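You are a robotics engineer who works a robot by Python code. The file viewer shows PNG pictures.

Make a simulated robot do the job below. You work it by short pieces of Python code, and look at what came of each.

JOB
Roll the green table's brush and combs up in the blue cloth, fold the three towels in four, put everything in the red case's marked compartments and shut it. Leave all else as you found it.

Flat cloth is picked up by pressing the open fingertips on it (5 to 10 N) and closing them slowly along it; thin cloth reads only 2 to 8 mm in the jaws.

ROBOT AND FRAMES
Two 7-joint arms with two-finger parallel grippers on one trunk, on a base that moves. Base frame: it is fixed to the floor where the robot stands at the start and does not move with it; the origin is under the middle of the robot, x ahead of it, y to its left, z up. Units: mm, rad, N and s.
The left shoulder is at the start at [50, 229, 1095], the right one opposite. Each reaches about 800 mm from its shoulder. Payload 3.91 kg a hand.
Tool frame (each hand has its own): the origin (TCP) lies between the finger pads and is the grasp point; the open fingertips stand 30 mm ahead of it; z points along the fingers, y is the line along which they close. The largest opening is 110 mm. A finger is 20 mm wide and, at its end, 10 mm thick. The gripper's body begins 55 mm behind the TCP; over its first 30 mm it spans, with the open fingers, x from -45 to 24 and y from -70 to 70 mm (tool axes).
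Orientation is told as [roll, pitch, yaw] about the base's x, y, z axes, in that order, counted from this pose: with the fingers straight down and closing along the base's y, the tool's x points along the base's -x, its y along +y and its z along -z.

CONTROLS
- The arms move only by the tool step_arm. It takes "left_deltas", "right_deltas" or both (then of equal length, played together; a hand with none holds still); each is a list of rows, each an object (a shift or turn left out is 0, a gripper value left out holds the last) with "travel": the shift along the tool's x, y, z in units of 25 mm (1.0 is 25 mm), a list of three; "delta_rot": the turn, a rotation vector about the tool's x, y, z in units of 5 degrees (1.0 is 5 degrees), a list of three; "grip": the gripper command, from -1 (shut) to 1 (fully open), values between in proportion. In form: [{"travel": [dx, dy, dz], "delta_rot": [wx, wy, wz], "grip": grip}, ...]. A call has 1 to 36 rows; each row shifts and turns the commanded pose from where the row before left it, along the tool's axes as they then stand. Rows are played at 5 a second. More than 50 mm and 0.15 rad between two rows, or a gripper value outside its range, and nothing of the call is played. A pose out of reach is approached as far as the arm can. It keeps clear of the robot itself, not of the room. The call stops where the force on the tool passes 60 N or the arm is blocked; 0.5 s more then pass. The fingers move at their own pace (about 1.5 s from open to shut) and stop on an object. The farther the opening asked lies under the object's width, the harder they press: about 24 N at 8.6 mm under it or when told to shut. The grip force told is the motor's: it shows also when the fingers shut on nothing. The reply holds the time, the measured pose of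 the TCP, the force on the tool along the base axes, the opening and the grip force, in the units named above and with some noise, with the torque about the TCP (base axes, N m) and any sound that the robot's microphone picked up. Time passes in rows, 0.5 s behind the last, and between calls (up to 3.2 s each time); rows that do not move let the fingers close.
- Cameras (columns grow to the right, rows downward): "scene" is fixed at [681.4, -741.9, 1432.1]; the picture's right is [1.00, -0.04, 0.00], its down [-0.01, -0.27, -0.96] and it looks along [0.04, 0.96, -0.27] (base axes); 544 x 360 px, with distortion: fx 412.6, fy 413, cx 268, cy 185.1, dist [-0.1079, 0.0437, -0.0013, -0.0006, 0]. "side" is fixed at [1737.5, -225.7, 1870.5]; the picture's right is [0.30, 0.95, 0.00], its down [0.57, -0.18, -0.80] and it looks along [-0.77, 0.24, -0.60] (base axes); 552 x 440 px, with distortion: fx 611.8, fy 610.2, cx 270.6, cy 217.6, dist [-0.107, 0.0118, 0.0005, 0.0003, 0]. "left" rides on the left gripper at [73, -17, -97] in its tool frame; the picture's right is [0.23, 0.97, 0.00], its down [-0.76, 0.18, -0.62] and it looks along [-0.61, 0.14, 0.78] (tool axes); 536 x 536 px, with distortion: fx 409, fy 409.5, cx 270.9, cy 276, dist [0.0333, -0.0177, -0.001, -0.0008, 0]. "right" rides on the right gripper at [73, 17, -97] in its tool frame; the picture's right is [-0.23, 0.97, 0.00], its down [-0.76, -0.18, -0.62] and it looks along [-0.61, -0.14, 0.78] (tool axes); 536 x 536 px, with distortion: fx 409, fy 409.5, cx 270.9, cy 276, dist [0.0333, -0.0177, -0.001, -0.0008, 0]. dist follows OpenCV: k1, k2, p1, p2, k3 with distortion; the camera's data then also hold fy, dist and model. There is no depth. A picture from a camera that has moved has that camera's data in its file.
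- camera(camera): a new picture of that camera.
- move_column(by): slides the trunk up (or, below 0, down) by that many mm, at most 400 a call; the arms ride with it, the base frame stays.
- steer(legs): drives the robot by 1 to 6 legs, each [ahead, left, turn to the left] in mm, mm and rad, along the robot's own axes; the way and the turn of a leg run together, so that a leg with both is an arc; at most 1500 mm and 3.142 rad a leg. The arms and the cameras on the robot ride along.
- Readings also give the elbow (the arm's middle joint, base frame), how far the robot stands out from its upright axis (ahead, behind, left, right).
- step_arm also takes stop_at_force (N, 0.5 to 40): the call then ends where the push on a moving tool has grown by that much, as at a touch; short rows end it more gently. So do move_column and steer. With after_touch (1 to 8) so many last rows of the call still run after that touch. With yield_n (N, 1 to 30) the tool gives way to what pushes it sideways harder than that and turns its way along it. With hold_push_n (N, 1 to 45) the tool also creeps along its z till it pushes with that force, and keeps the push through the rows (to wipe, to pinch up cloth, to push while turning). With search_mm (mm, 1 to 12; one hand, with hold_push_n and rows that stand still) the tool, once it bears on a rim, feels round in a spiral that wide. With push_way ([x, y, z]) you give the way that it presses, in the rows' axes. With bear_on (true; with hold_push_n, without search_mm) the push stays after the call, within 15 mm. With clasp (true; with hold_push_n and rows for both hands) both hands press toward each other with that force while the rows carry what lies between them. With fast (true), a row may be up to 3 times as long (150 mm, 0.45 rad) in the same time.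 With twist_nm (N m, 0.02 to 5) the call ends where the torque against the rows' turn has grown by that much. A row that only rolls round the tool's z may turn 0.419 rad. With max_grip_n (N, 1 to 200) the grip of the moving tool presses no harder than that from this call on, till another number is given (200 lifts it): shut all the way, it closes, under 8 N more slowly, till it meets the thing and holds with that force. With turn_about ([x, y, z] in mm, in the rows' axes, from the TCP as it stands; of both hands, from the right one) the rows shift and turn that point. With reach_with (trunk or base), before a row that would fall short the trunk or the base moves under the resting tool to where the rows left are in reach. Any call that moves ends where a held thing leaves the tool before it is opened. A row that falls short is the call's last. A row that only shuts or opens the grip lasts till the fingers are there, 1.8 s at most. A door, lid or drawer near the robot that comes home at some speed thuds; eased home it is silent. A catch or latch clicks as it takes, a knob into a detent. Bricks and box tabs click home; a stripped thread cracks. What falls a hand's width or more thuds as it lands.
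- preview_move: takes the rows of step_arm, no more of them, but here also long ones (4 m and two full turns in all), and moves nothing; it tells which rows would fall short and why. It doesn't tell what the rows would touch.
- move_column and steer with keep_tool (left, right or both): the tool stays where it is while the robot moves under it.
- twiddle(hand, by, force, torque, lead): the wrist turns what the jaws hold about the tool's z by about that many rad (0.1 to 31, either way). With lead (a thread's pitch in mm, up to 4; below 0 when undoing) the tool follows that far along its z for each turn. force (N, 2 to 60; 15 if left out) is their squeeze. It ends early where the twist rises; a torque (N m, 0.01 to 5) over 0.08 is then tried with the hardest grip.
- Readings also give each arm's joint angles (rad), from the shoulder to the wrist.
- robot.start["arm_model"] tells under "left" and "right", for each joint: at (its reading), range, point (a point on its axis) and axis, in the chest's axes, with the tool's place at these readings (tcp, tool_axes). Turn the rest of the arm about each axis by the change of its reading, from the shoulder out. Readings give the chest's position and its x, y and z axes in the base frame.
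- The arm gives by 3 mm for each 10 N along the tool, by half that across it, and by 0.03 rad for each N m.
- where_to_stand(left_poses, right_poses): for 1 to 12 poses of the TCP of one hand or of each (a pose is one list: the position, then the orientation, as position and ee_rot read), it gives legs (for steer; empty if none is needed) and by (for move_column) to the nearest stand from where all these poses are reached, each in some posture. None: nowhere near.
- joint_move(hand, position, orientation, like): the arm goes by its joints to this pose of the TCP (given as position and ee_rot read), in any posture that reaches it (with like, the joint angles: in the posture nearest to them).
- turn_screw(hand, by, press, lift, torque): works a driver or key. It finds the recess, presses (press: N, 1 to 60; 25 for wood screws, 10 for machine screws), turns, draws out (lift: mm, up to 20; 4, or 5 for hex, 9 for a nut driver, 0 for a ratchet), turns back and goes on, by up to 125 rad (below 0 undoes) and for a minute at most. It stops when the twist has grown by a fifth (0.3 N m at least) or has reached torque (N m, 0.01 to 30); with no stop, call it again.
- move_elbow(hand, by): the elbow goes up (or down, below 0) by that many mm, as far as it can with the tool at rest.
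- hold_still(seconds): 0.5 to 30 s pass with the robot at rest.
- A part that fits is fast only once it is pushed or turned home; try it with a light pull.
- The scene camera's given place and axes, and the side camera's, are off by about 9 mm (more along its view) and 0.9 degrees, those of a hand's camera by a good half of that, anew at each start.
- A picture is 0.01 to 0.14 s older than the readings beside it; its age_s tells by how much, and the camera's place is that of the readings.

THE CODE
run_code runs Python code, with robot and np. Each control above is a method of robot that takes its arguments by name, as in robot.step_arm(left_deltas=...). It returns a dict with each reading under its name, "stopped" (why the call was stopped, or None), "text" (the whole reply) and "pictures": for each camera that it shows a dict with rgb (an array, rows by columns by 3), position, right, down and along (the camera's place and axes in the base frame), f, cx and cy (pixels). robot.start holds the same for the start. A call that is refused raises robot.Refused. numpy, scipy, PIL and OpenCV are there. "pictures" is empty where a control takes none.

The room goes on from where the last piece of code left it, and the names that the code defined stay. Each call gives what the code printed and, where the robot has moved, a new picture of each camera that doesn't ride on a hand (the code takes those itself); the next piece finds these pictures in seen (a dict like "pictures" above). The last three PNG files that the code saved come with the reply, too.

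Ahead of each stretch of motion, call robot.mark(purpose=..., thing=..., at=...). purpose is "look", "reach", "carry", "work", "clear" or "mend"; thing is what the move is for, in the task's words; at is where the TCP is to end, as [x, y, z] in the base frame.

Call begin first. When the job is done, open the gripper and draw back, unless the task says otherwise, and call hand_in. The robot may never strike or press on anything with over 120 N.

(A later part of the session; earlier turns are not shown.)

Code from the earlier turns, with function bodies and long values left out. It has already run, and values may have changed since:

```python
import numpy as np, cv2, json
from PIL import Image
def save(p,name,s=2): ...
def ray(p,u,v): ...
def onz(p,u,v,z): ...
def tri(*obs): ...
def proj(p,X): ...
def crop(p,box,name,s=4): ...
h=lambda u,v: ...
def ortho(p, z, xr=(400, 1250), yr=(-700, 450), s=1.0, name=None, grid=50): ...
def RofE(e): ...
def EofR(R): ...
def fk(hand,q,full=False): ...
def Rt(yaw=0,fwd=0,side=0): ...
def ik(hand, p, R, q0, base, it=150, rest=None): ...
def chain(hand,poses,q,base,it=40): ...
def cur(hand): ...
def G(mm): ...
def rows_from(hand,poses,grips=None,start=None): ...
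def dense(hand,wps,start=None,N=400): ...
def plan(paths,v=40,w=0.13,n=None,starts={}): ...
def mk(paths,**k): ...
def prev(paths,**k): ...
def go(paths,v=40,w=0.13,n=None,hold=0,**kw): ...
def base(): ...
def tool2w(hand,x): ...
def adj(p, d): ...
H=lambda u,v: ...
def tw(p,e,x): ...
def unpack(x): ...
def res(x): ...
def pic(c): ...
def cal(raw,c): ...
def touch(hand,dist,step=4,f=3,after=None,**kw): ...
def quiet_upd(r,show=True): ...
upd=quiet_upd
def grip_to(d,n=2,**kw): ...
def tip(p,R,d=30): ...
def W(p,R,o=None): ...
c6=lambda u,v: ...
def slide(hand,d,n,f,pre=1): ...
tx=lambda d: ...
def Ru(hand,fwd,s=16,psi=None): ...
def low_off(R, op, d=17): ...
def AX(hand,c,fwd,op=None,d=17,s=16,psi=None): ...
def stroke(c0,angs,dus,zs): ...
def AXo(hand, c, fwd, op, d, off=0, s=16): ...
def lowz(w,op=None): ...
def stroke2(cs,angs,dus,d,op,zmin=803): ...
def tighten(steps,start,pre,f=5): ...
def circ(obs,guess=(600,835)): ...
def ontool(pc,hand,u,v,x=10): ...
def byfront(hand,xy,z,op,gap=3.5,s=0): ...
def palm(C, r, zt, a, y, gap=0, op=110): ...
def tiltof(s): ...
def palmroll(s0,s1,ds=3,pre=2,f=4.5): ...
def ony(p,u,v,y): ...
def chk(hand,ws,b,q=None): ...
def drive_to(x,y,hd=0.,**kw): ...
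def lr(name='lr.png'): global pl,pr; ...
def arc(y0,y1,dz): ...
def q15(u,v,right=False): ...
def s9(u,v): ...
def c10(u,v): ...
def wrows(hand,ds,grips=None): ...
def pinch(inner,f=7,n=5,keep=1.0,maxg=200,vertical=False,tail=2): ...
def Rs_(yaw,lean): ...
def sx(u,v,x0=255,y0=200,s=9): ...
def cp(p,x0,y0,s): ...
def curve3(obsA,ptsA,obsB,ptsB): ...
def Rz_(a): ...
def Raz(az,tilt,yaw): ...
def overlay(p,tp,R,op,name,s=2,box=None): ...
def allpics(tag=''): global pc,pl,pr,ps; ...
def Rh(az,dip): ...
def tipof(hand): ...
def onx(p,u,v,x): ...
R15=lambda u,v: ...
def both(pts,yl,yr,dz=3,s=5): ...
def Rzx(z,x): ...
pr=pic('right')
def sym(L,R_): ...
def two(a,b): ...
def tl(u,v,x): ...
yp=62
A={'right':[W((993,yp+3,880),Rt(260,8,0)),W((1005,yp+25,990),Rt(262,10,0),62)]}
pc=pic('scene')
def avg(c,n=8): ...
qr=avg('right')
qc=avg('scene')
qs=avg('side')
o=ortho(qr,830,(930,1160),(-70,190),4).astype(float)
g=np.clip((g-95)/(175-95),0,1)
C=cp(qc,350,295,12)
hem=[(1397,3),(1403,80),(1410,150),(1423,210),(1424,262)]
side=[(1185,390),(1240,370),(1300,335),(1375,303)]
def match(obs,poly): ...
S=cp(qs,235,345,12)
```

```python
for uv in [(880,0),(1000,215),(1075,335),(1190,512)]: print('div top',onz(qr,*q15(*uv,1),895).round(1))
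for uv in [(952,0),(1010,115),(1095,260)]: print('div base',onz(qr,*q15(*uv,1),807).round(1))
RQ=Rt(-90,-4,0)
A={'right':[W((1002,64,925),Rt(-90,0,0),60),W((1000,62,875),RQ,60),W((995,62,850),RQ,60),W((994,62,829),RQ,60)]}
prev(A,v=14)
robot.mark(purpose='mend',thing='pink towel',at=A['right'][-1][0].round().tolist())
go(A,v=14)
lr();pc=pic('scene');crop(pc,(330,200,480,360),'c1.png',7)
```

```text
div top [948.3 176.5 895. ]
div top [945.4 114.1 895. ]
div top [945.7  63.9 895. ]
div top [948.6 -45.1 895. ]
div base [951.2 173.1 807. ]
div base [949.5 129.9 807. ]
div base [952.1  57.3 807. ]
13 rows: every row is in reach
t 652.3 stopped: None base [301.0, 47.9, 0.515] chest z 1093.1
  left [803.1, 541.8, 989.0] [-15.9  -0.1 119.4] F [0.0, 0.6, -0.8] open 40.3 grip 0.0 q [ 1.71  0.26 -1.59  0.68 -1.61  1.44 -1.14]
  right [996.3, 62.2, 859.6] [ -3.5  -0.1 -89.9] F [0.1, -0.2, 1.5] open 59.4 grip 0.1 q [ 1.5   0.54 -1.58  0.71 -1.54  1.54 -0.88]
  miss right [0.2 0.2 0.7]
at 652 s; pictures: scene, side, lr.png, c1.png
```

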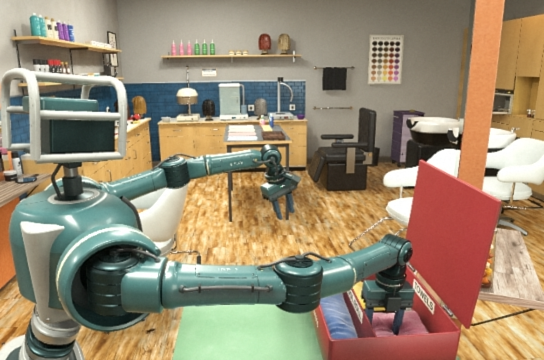

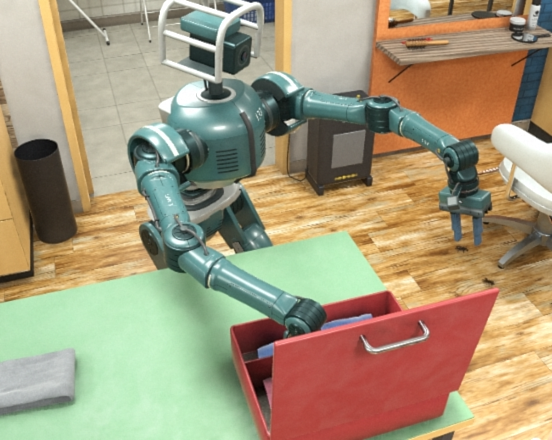

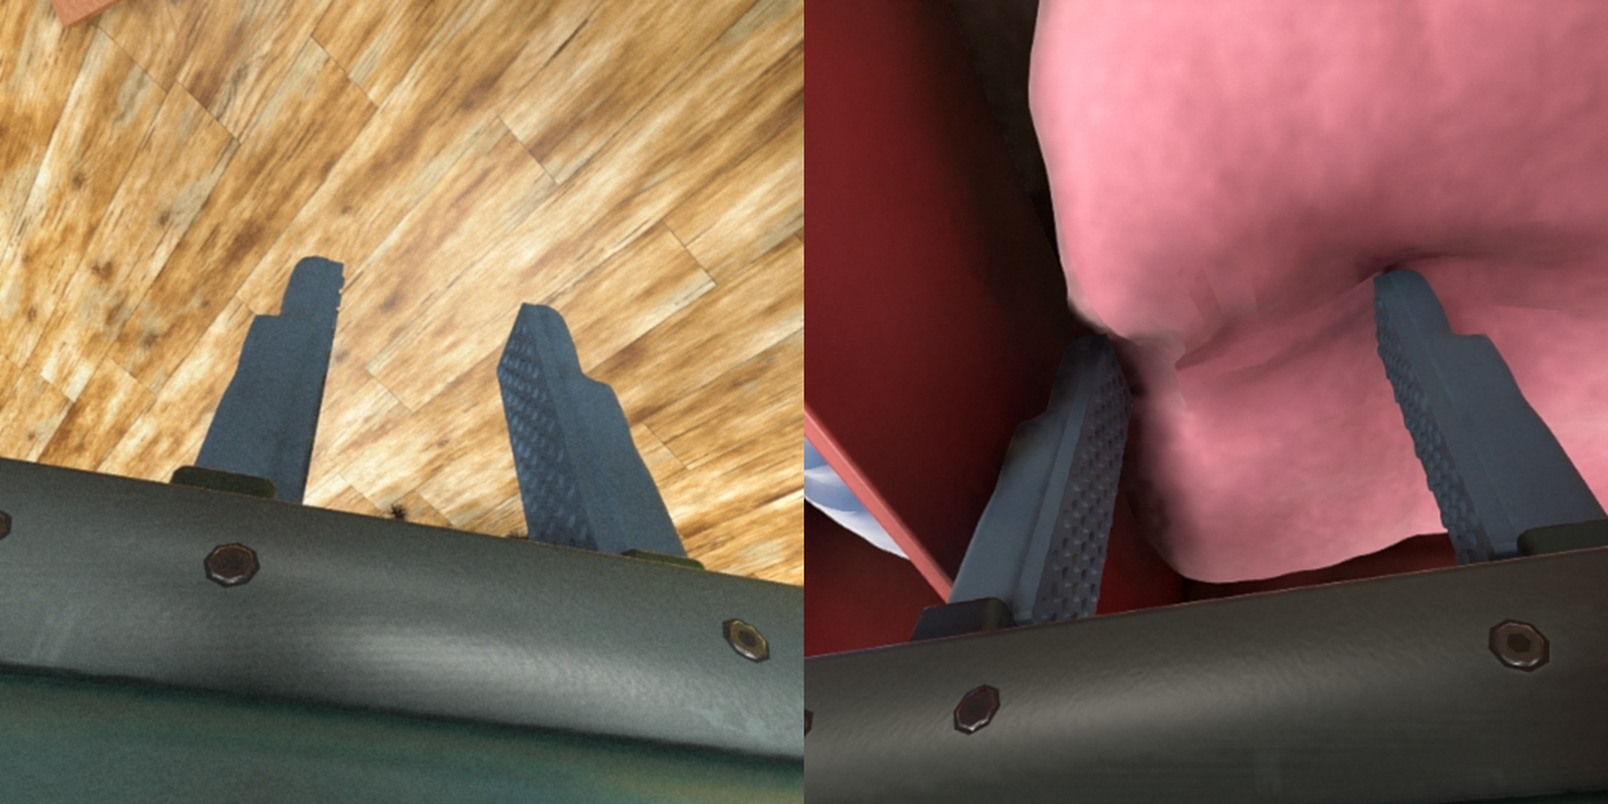

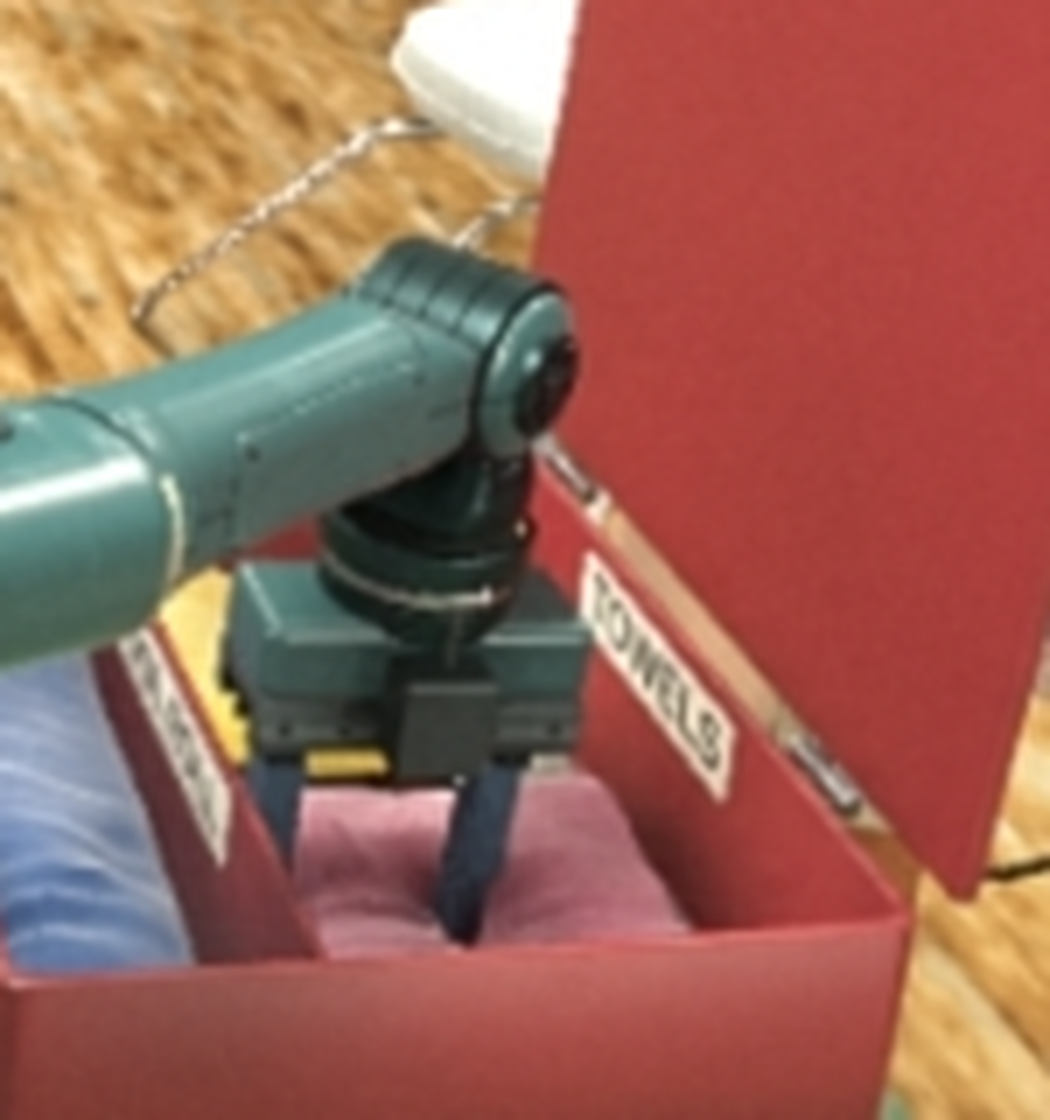

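```python
pinch({'right':None},f=6,n=9,vertical=True)
print(tipof('right'))
lr();pc=pic('scene');crop(pc,(330,200,480,360),'c1.png',7)
```

```text
t 656.0 stopped: None base [301.0, 47.9, 0.515] chest z 1093.1
  left [802.6, 541.8, 989.1] [-15.9  -0.1 119.4] F [0.1, 0.4, -0.7] open 40.3 grip 0.0 q [ 1.71  0.26 -1.59  0.68 -1.61  1.44 -1.14]
  right [996.3, 61.7, 855.5] [ -3.6   0.2 -89.9] F [0.0, -0.7, 5.9] open 14.6 grip 22.2 q [ 1.49  0.54 -1.58  0.71 -1.54  1.53 -0.88]
  extra {'left_mean force': [0.07, 0.51, -0.7], 'right_mean force': [0.63, -0.38, 4.69]}
[994.4110379   61.81636862 825.55975483]
at 656 s; pictures: scene, side, lr.png, c1.png
```

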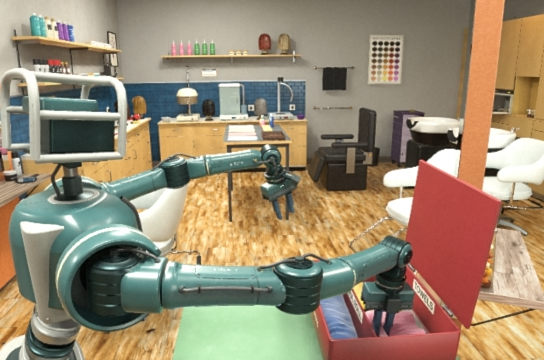

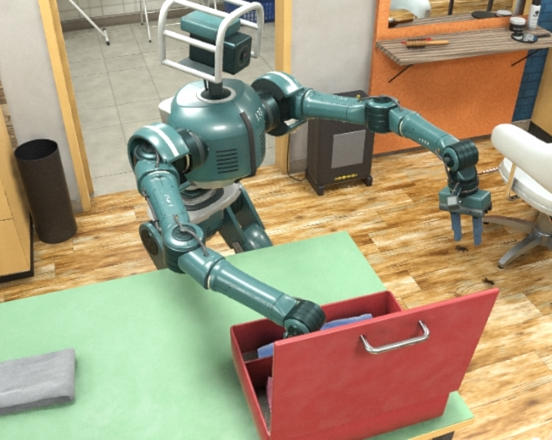

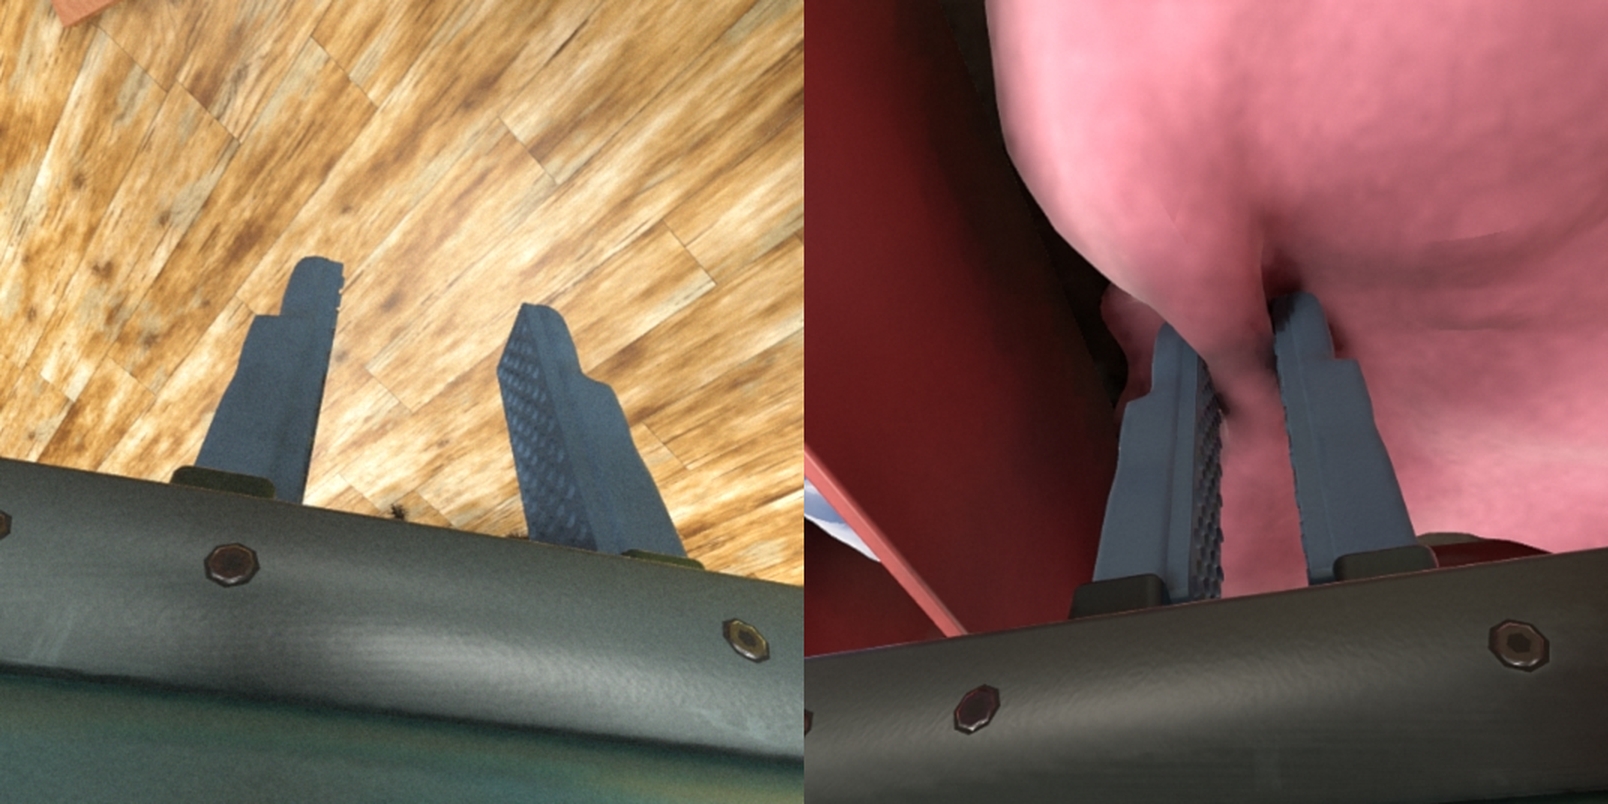

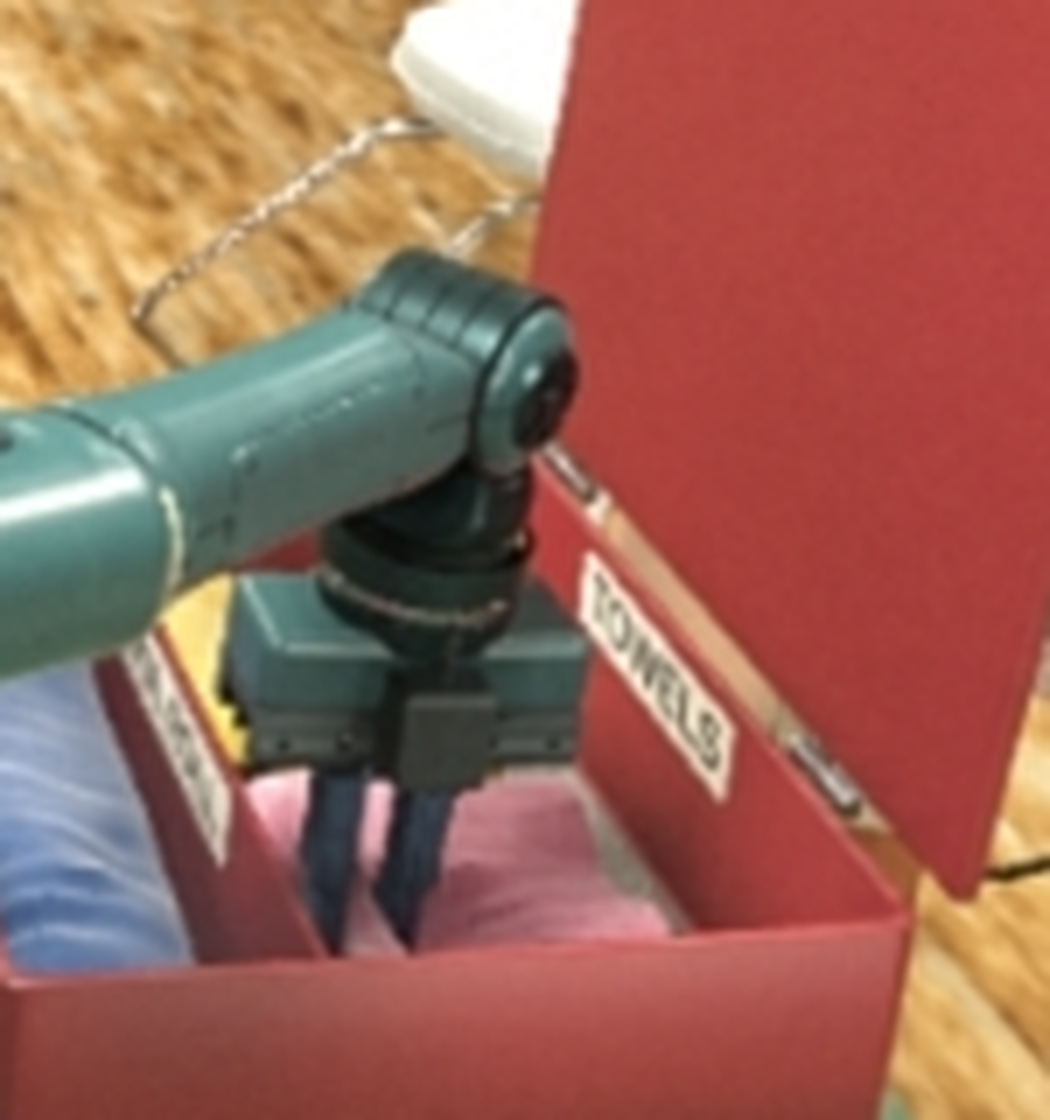

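```python
A={'right':[W((1003,62,880),Rt(-90,2,0)),W((1040,62,1003),Rt(-98,16,0))]}
go(A,v=16)
lr();pc=avg('scene',4);crop(pc,(350,220,460,345),'c1.png',9)
```

```text
t 659.0 stopped: None base [301.0, 47.9, 0.515] chest z 1093.2
  left [803.4, 541.9, 988.8] [-15.9  -0.1 119.4] F [0.3, 0.5, -0.9] open 40.3 grip 0.1 q [ 1.71  0.26 -1.59  0.68 -1.61  1.44 -1.14]
  right [1032.2, 63.0, 1027.4] [ 15.6   1.7 -97.9] F [0.1, -0.2, -0.8] open 13.7 grip 19.9 q [ 1.78  0.58 -1.58  0.86 -1.71  1.58 -0.65]
  miss right [ 0.5  1.  -4.4]
at 660 s; pictures: scene, side, lr.png, c1.png
```

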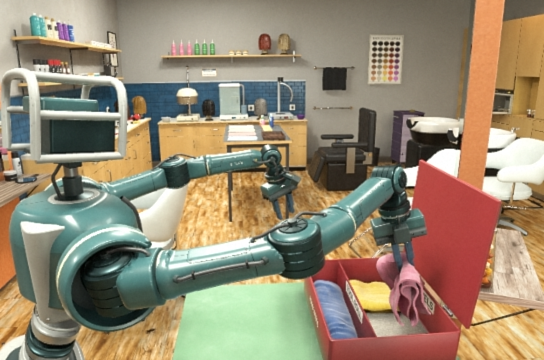

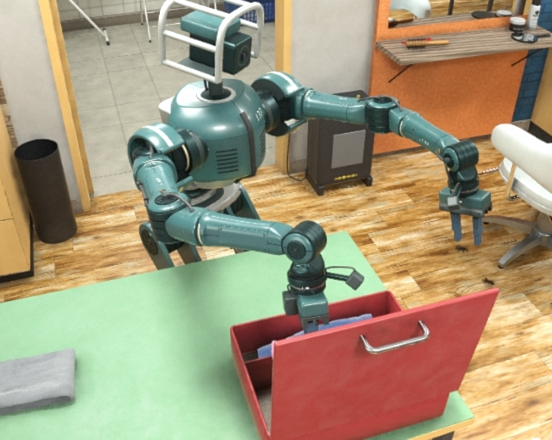

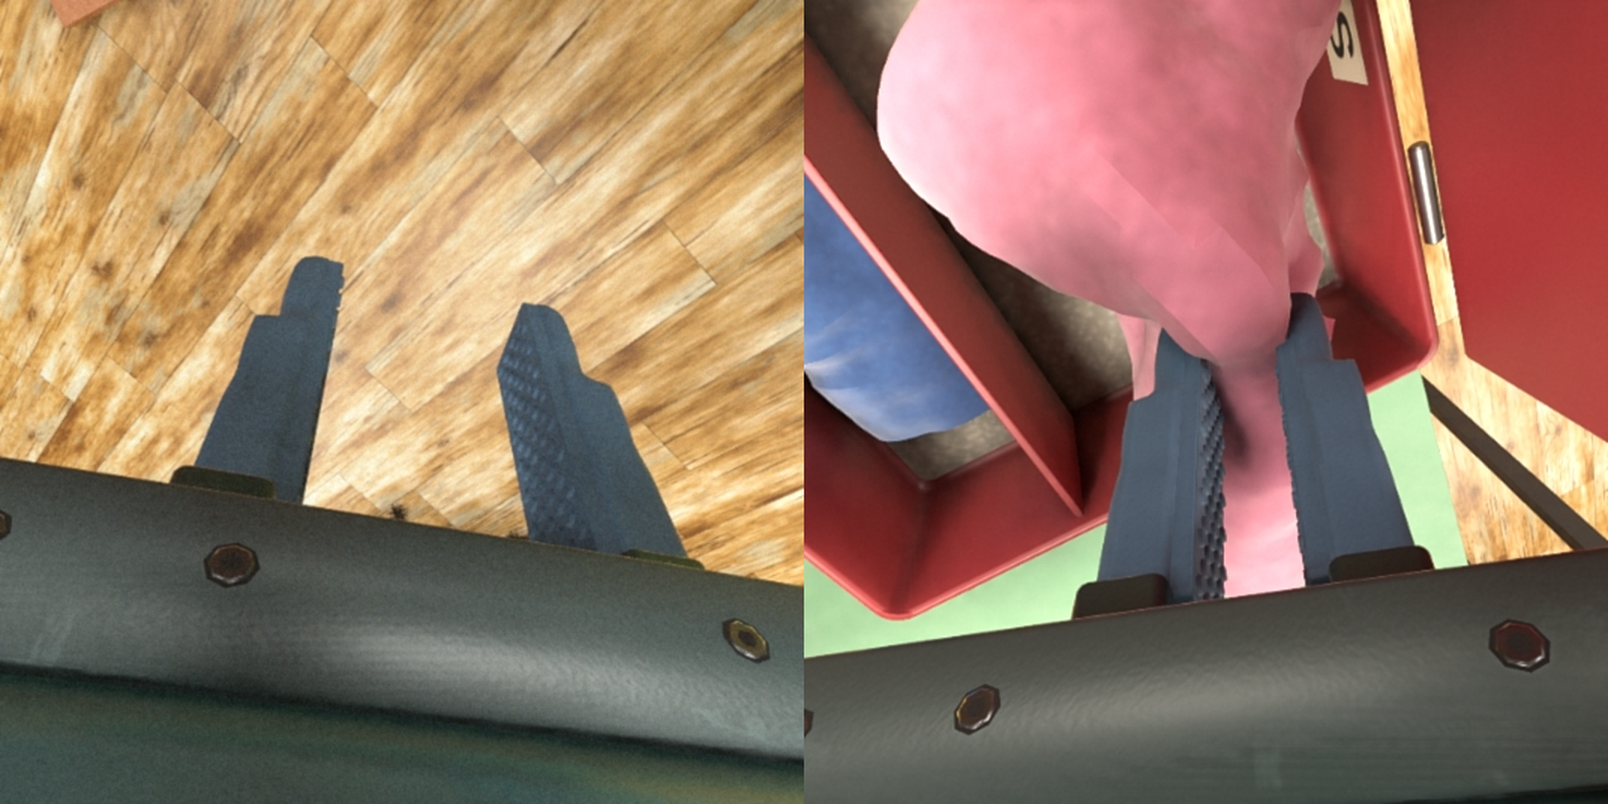

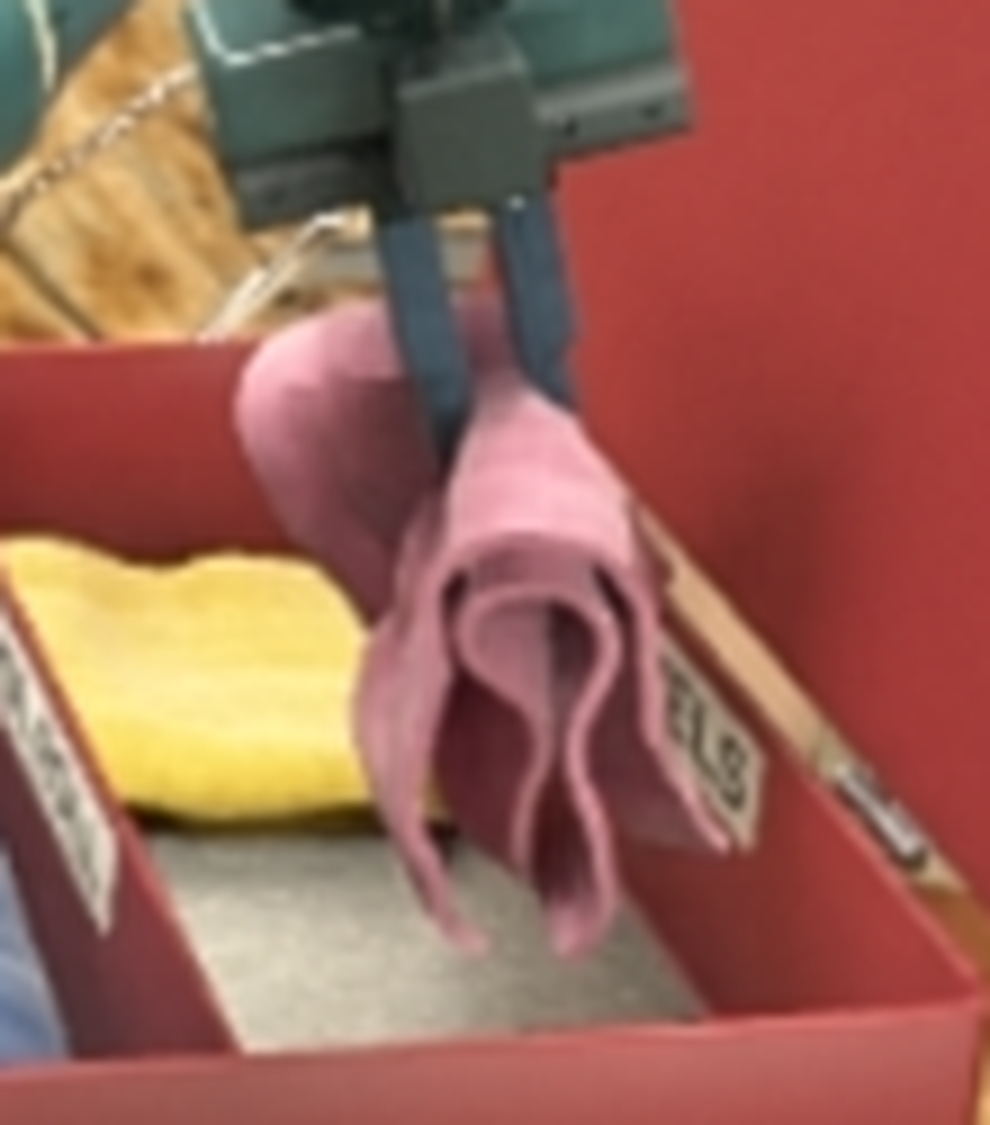

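```python
A={'right':[W((1062,64,960),Rt(255,21,0)),W((1072,65,922),Rt(252,23,0)),W((1050,65,894),Rt(254,21,0)),W((1024,65,864),Rt(260,17,0)),W((1004,65,841),Rt(266,14,0))]}
prev(A,v=13,w=0.08)
robot.mark(purpose='carry',thing='pink towel',at=A['right'][-1][0].round().tolist())
go(A,v=13,w=0.08)
lr();pc=pic('scene');crop(pc,(330,200,480,360),'c1.png',7)
```

```text
16 rows: every row is in reach
t 664.1 stopped: None base [301.0, 47.9, 0.515] chest z 1093.2
  left [803.4, 541.8, 988.8] [-15.9  -0.1 119.4] F [0.1, 0.5, -0.9] open 40.3 grip 0.0 q [ 1.71  0.26 -1.59  0.68 -1.61  1.44 -1.14]
  right [996.9, 65.7, 870.5] [ 14.1   1.3 -94. ] F [0.3, -0.2, -0.1] open 13.4 grip 19.5 q [ 1.53  0.72 -1.63  1.16 -1.77  1.34 -0.5 ]
  miss right [0.2 0.7 0.4]
at 664 s; pictures: scene, side, lr.png, c1.png
```

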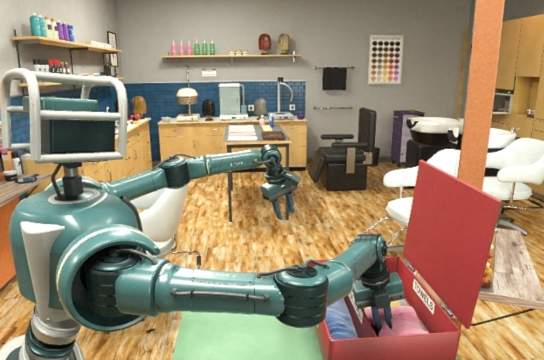

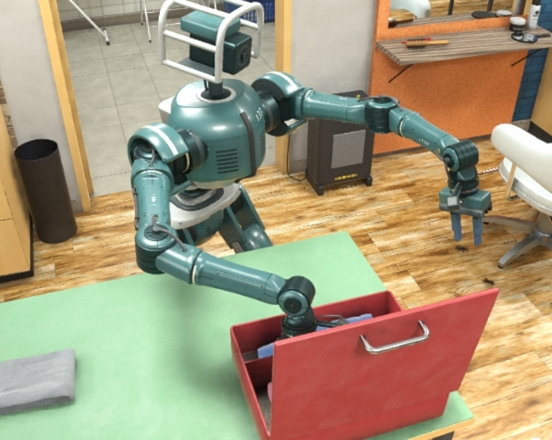

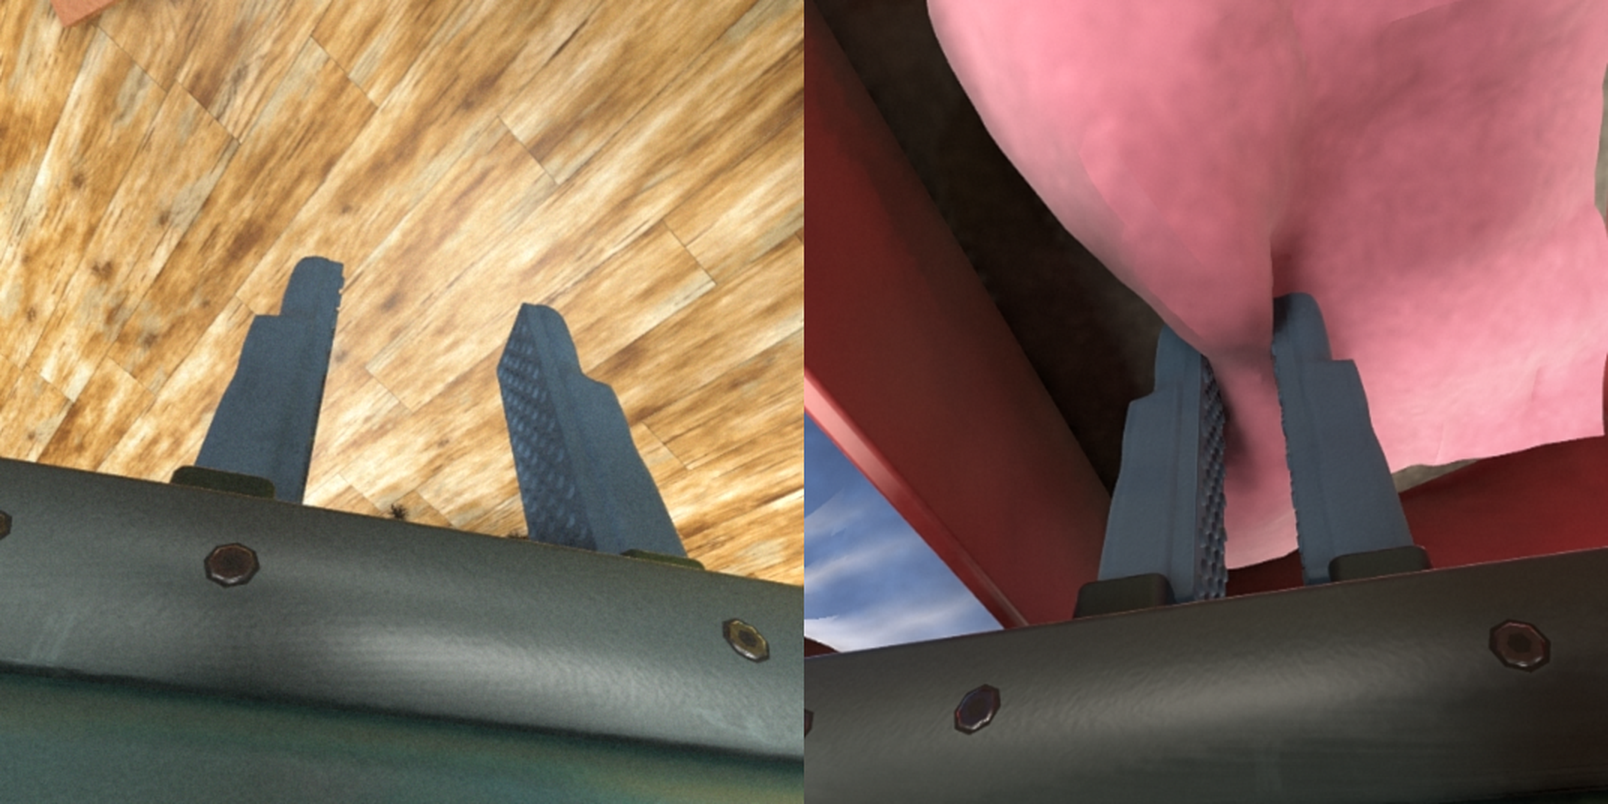

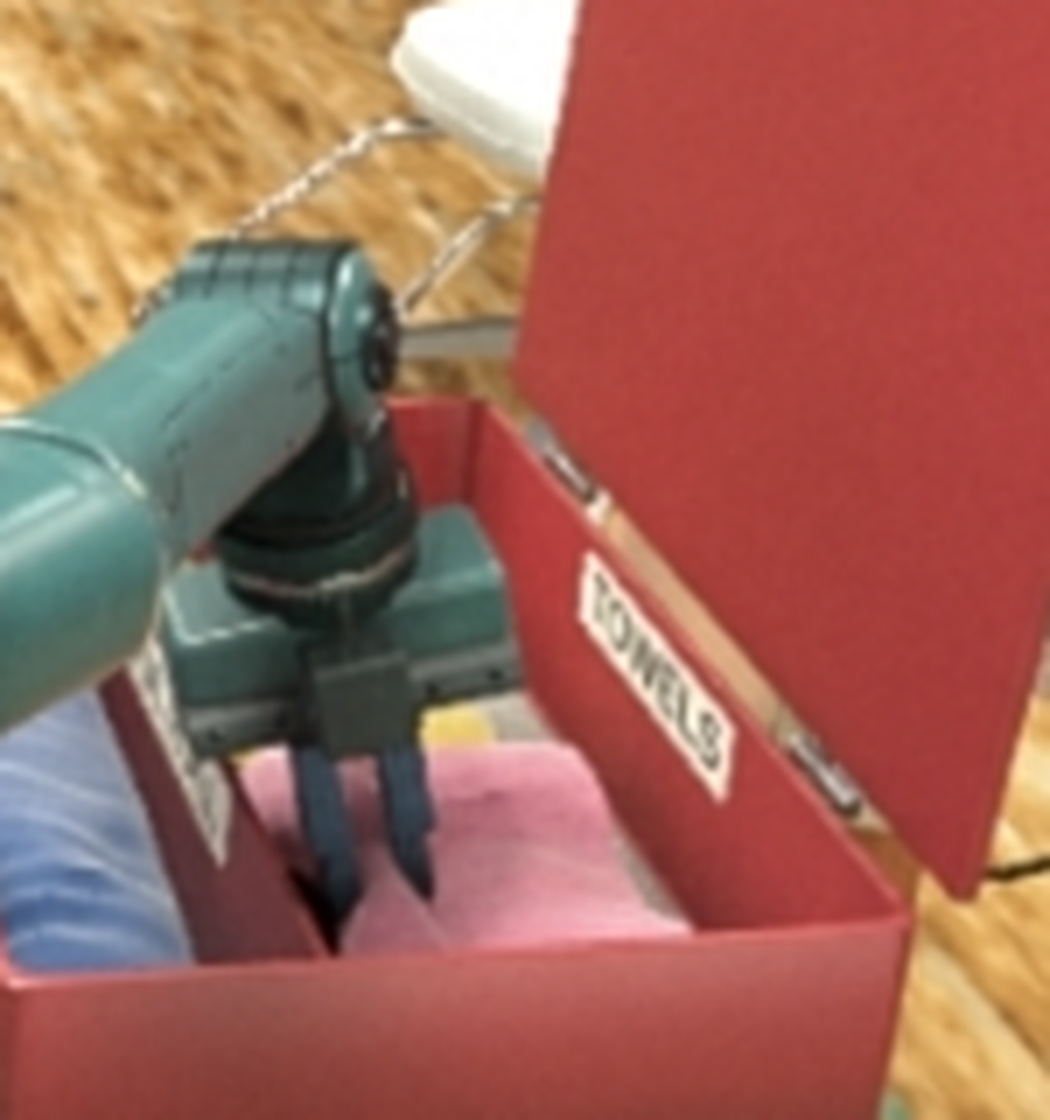

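```python
robot.mark(purpose='clear',thing='pink towel',at=[1010,105,1020])
upd(robot.step_arm(right_deltas=[{'grip':G(26)},{'grip':G(36)},{},{}]),False)
A={'right':[W((1000,65,880),Rt(266,13,0)),W((1020,105,995),Rt(264,12,0))]}
go(A,v=18)
qr=avg('right',4);pc=pic('scene');crop(pc,(330,200,480,360),'c1.png',7)
ortho(qr,830,(930,1160),(-70,220),4,'o1.png');save(qr,'c2.png',2)
```

```text
t 668.2 stopped: None base [301.0, 47.9, 0.515] chest z 1093.2
  left [803.4, 541.8, 988.8] [-15.9  -0.1 119.4] F [0.1, 0.4, -0.9] open 40.3 grip 0.0 q [ 1.71  0.26 -1.59  0.68 -1.61  1.44 -1.14]
  right [1014.9, 105.7, 1024.4] [ 11.7   1.1 -95.9] F [0.2, -0.2, -0.3] open 35.6 grip 0.2 q [ 1.77  0.46 -1.56  0.75 -1.68  1.63 -0.67]
  miss right [1.1 0.7 0.1]
at 668 s; pictures: scene, side, c1.png, o1.png, c2.png
```

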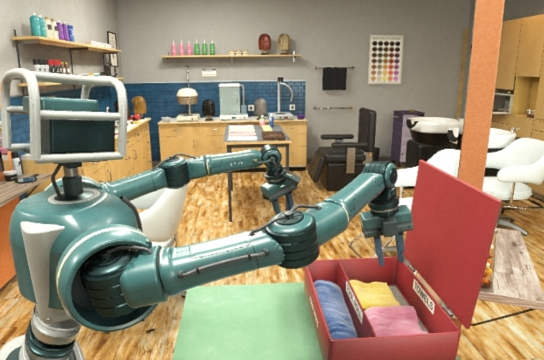

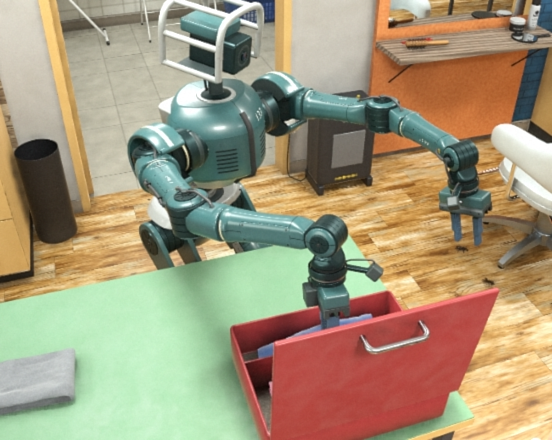

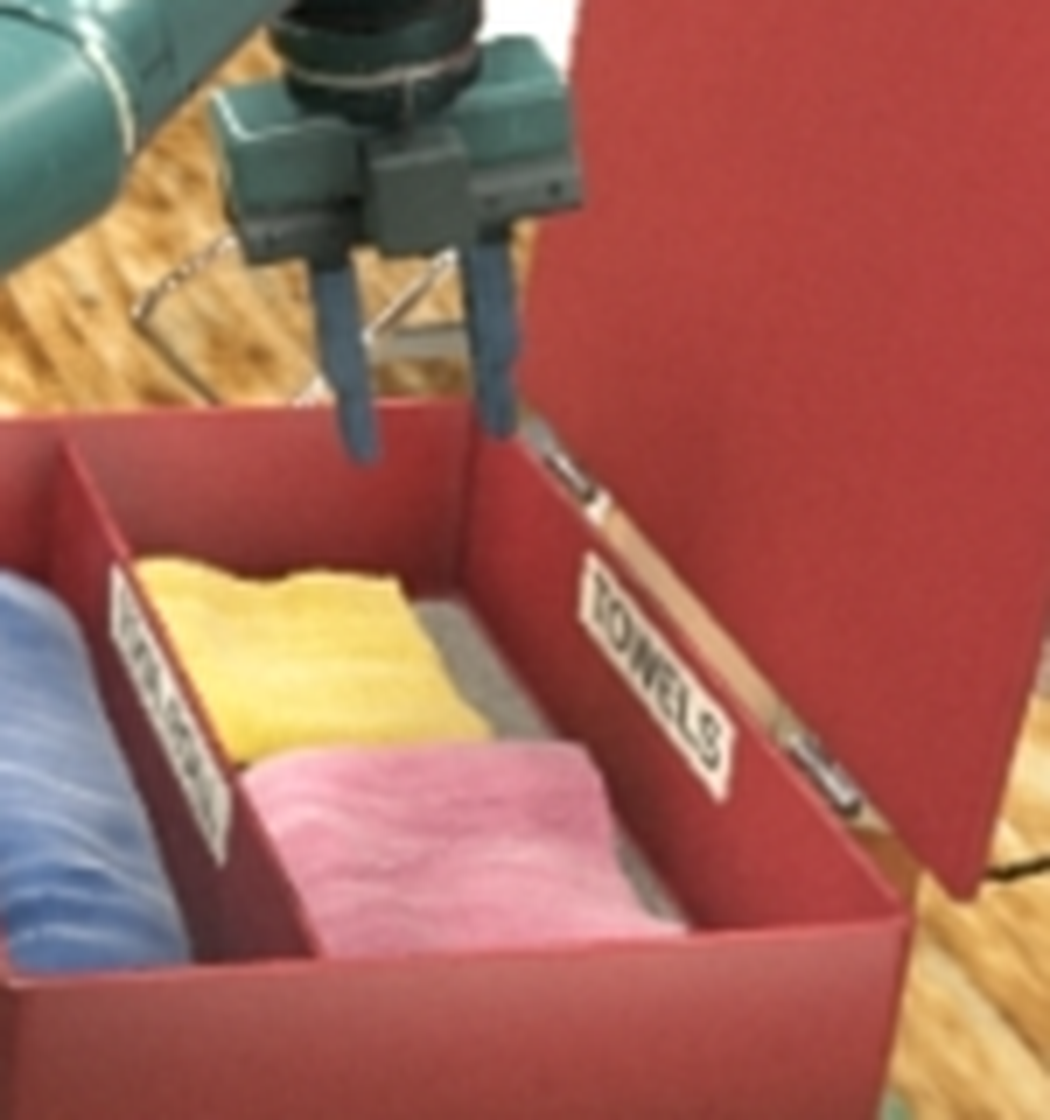

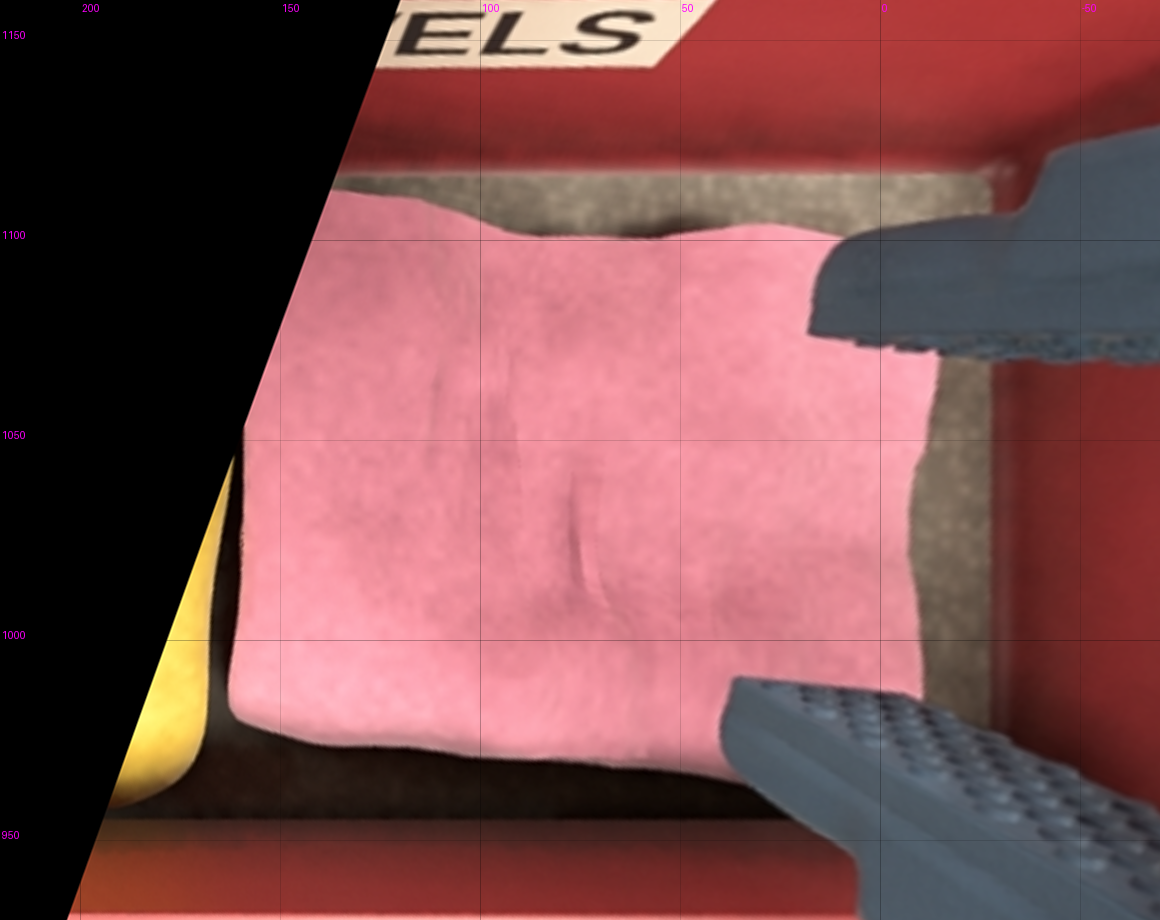

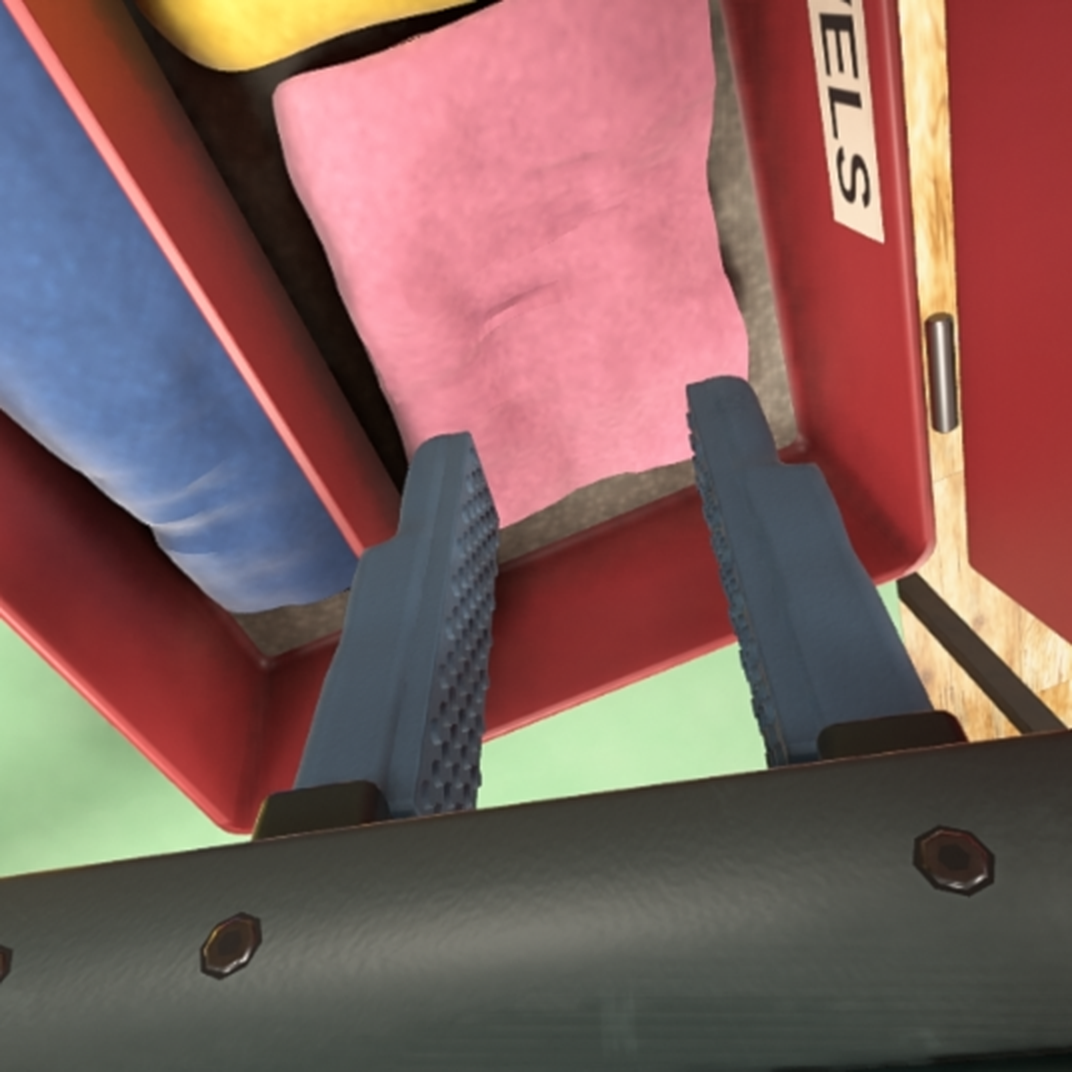

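```python
RG=Rt(180,-4,-7)
A={'right':[W((930,-130,985),Rt(235,4,0),56),W((806,-415,885),RG,56)]}
prev(A,v=38)
robot.mark(purpose='reach',thing='grey towel',at=[806,-412,845])
go(A,v=38)
lr();ps=pic('side')
ortho(pr,815,(700,920),(-600,-340),4,'o1.png');crop(ps,(0,310,130,430),'c1.png',7)
```

```text
17 rows: every row is in reach
t 672.0 stopped: None base [301.0, 47.9, 0.515] chest z 1093.0
  left [803.3, 541.8, 988.8] [-15.9  -0.1 119.4] F [0.0, 0.5, -0.9] open 40.3 grip 0.0 q [ 1.71  0.26 -1.59  0.68 -1.61  1.44 -1.14]
  right [806.1, -411.8, 913.6] [  6.8  -4.2 179.4] F [-0.1, -0.3, -0.1] open 55.7 grip 0.0 q [ 1.76  1.94 -1.65  1.63 -1.74  1.76  0.2 ]
  miss right [-2.  -0.4 -1.1]
at 672 s; pictures: scene, side, lr.png, o1.png, c1.png
```

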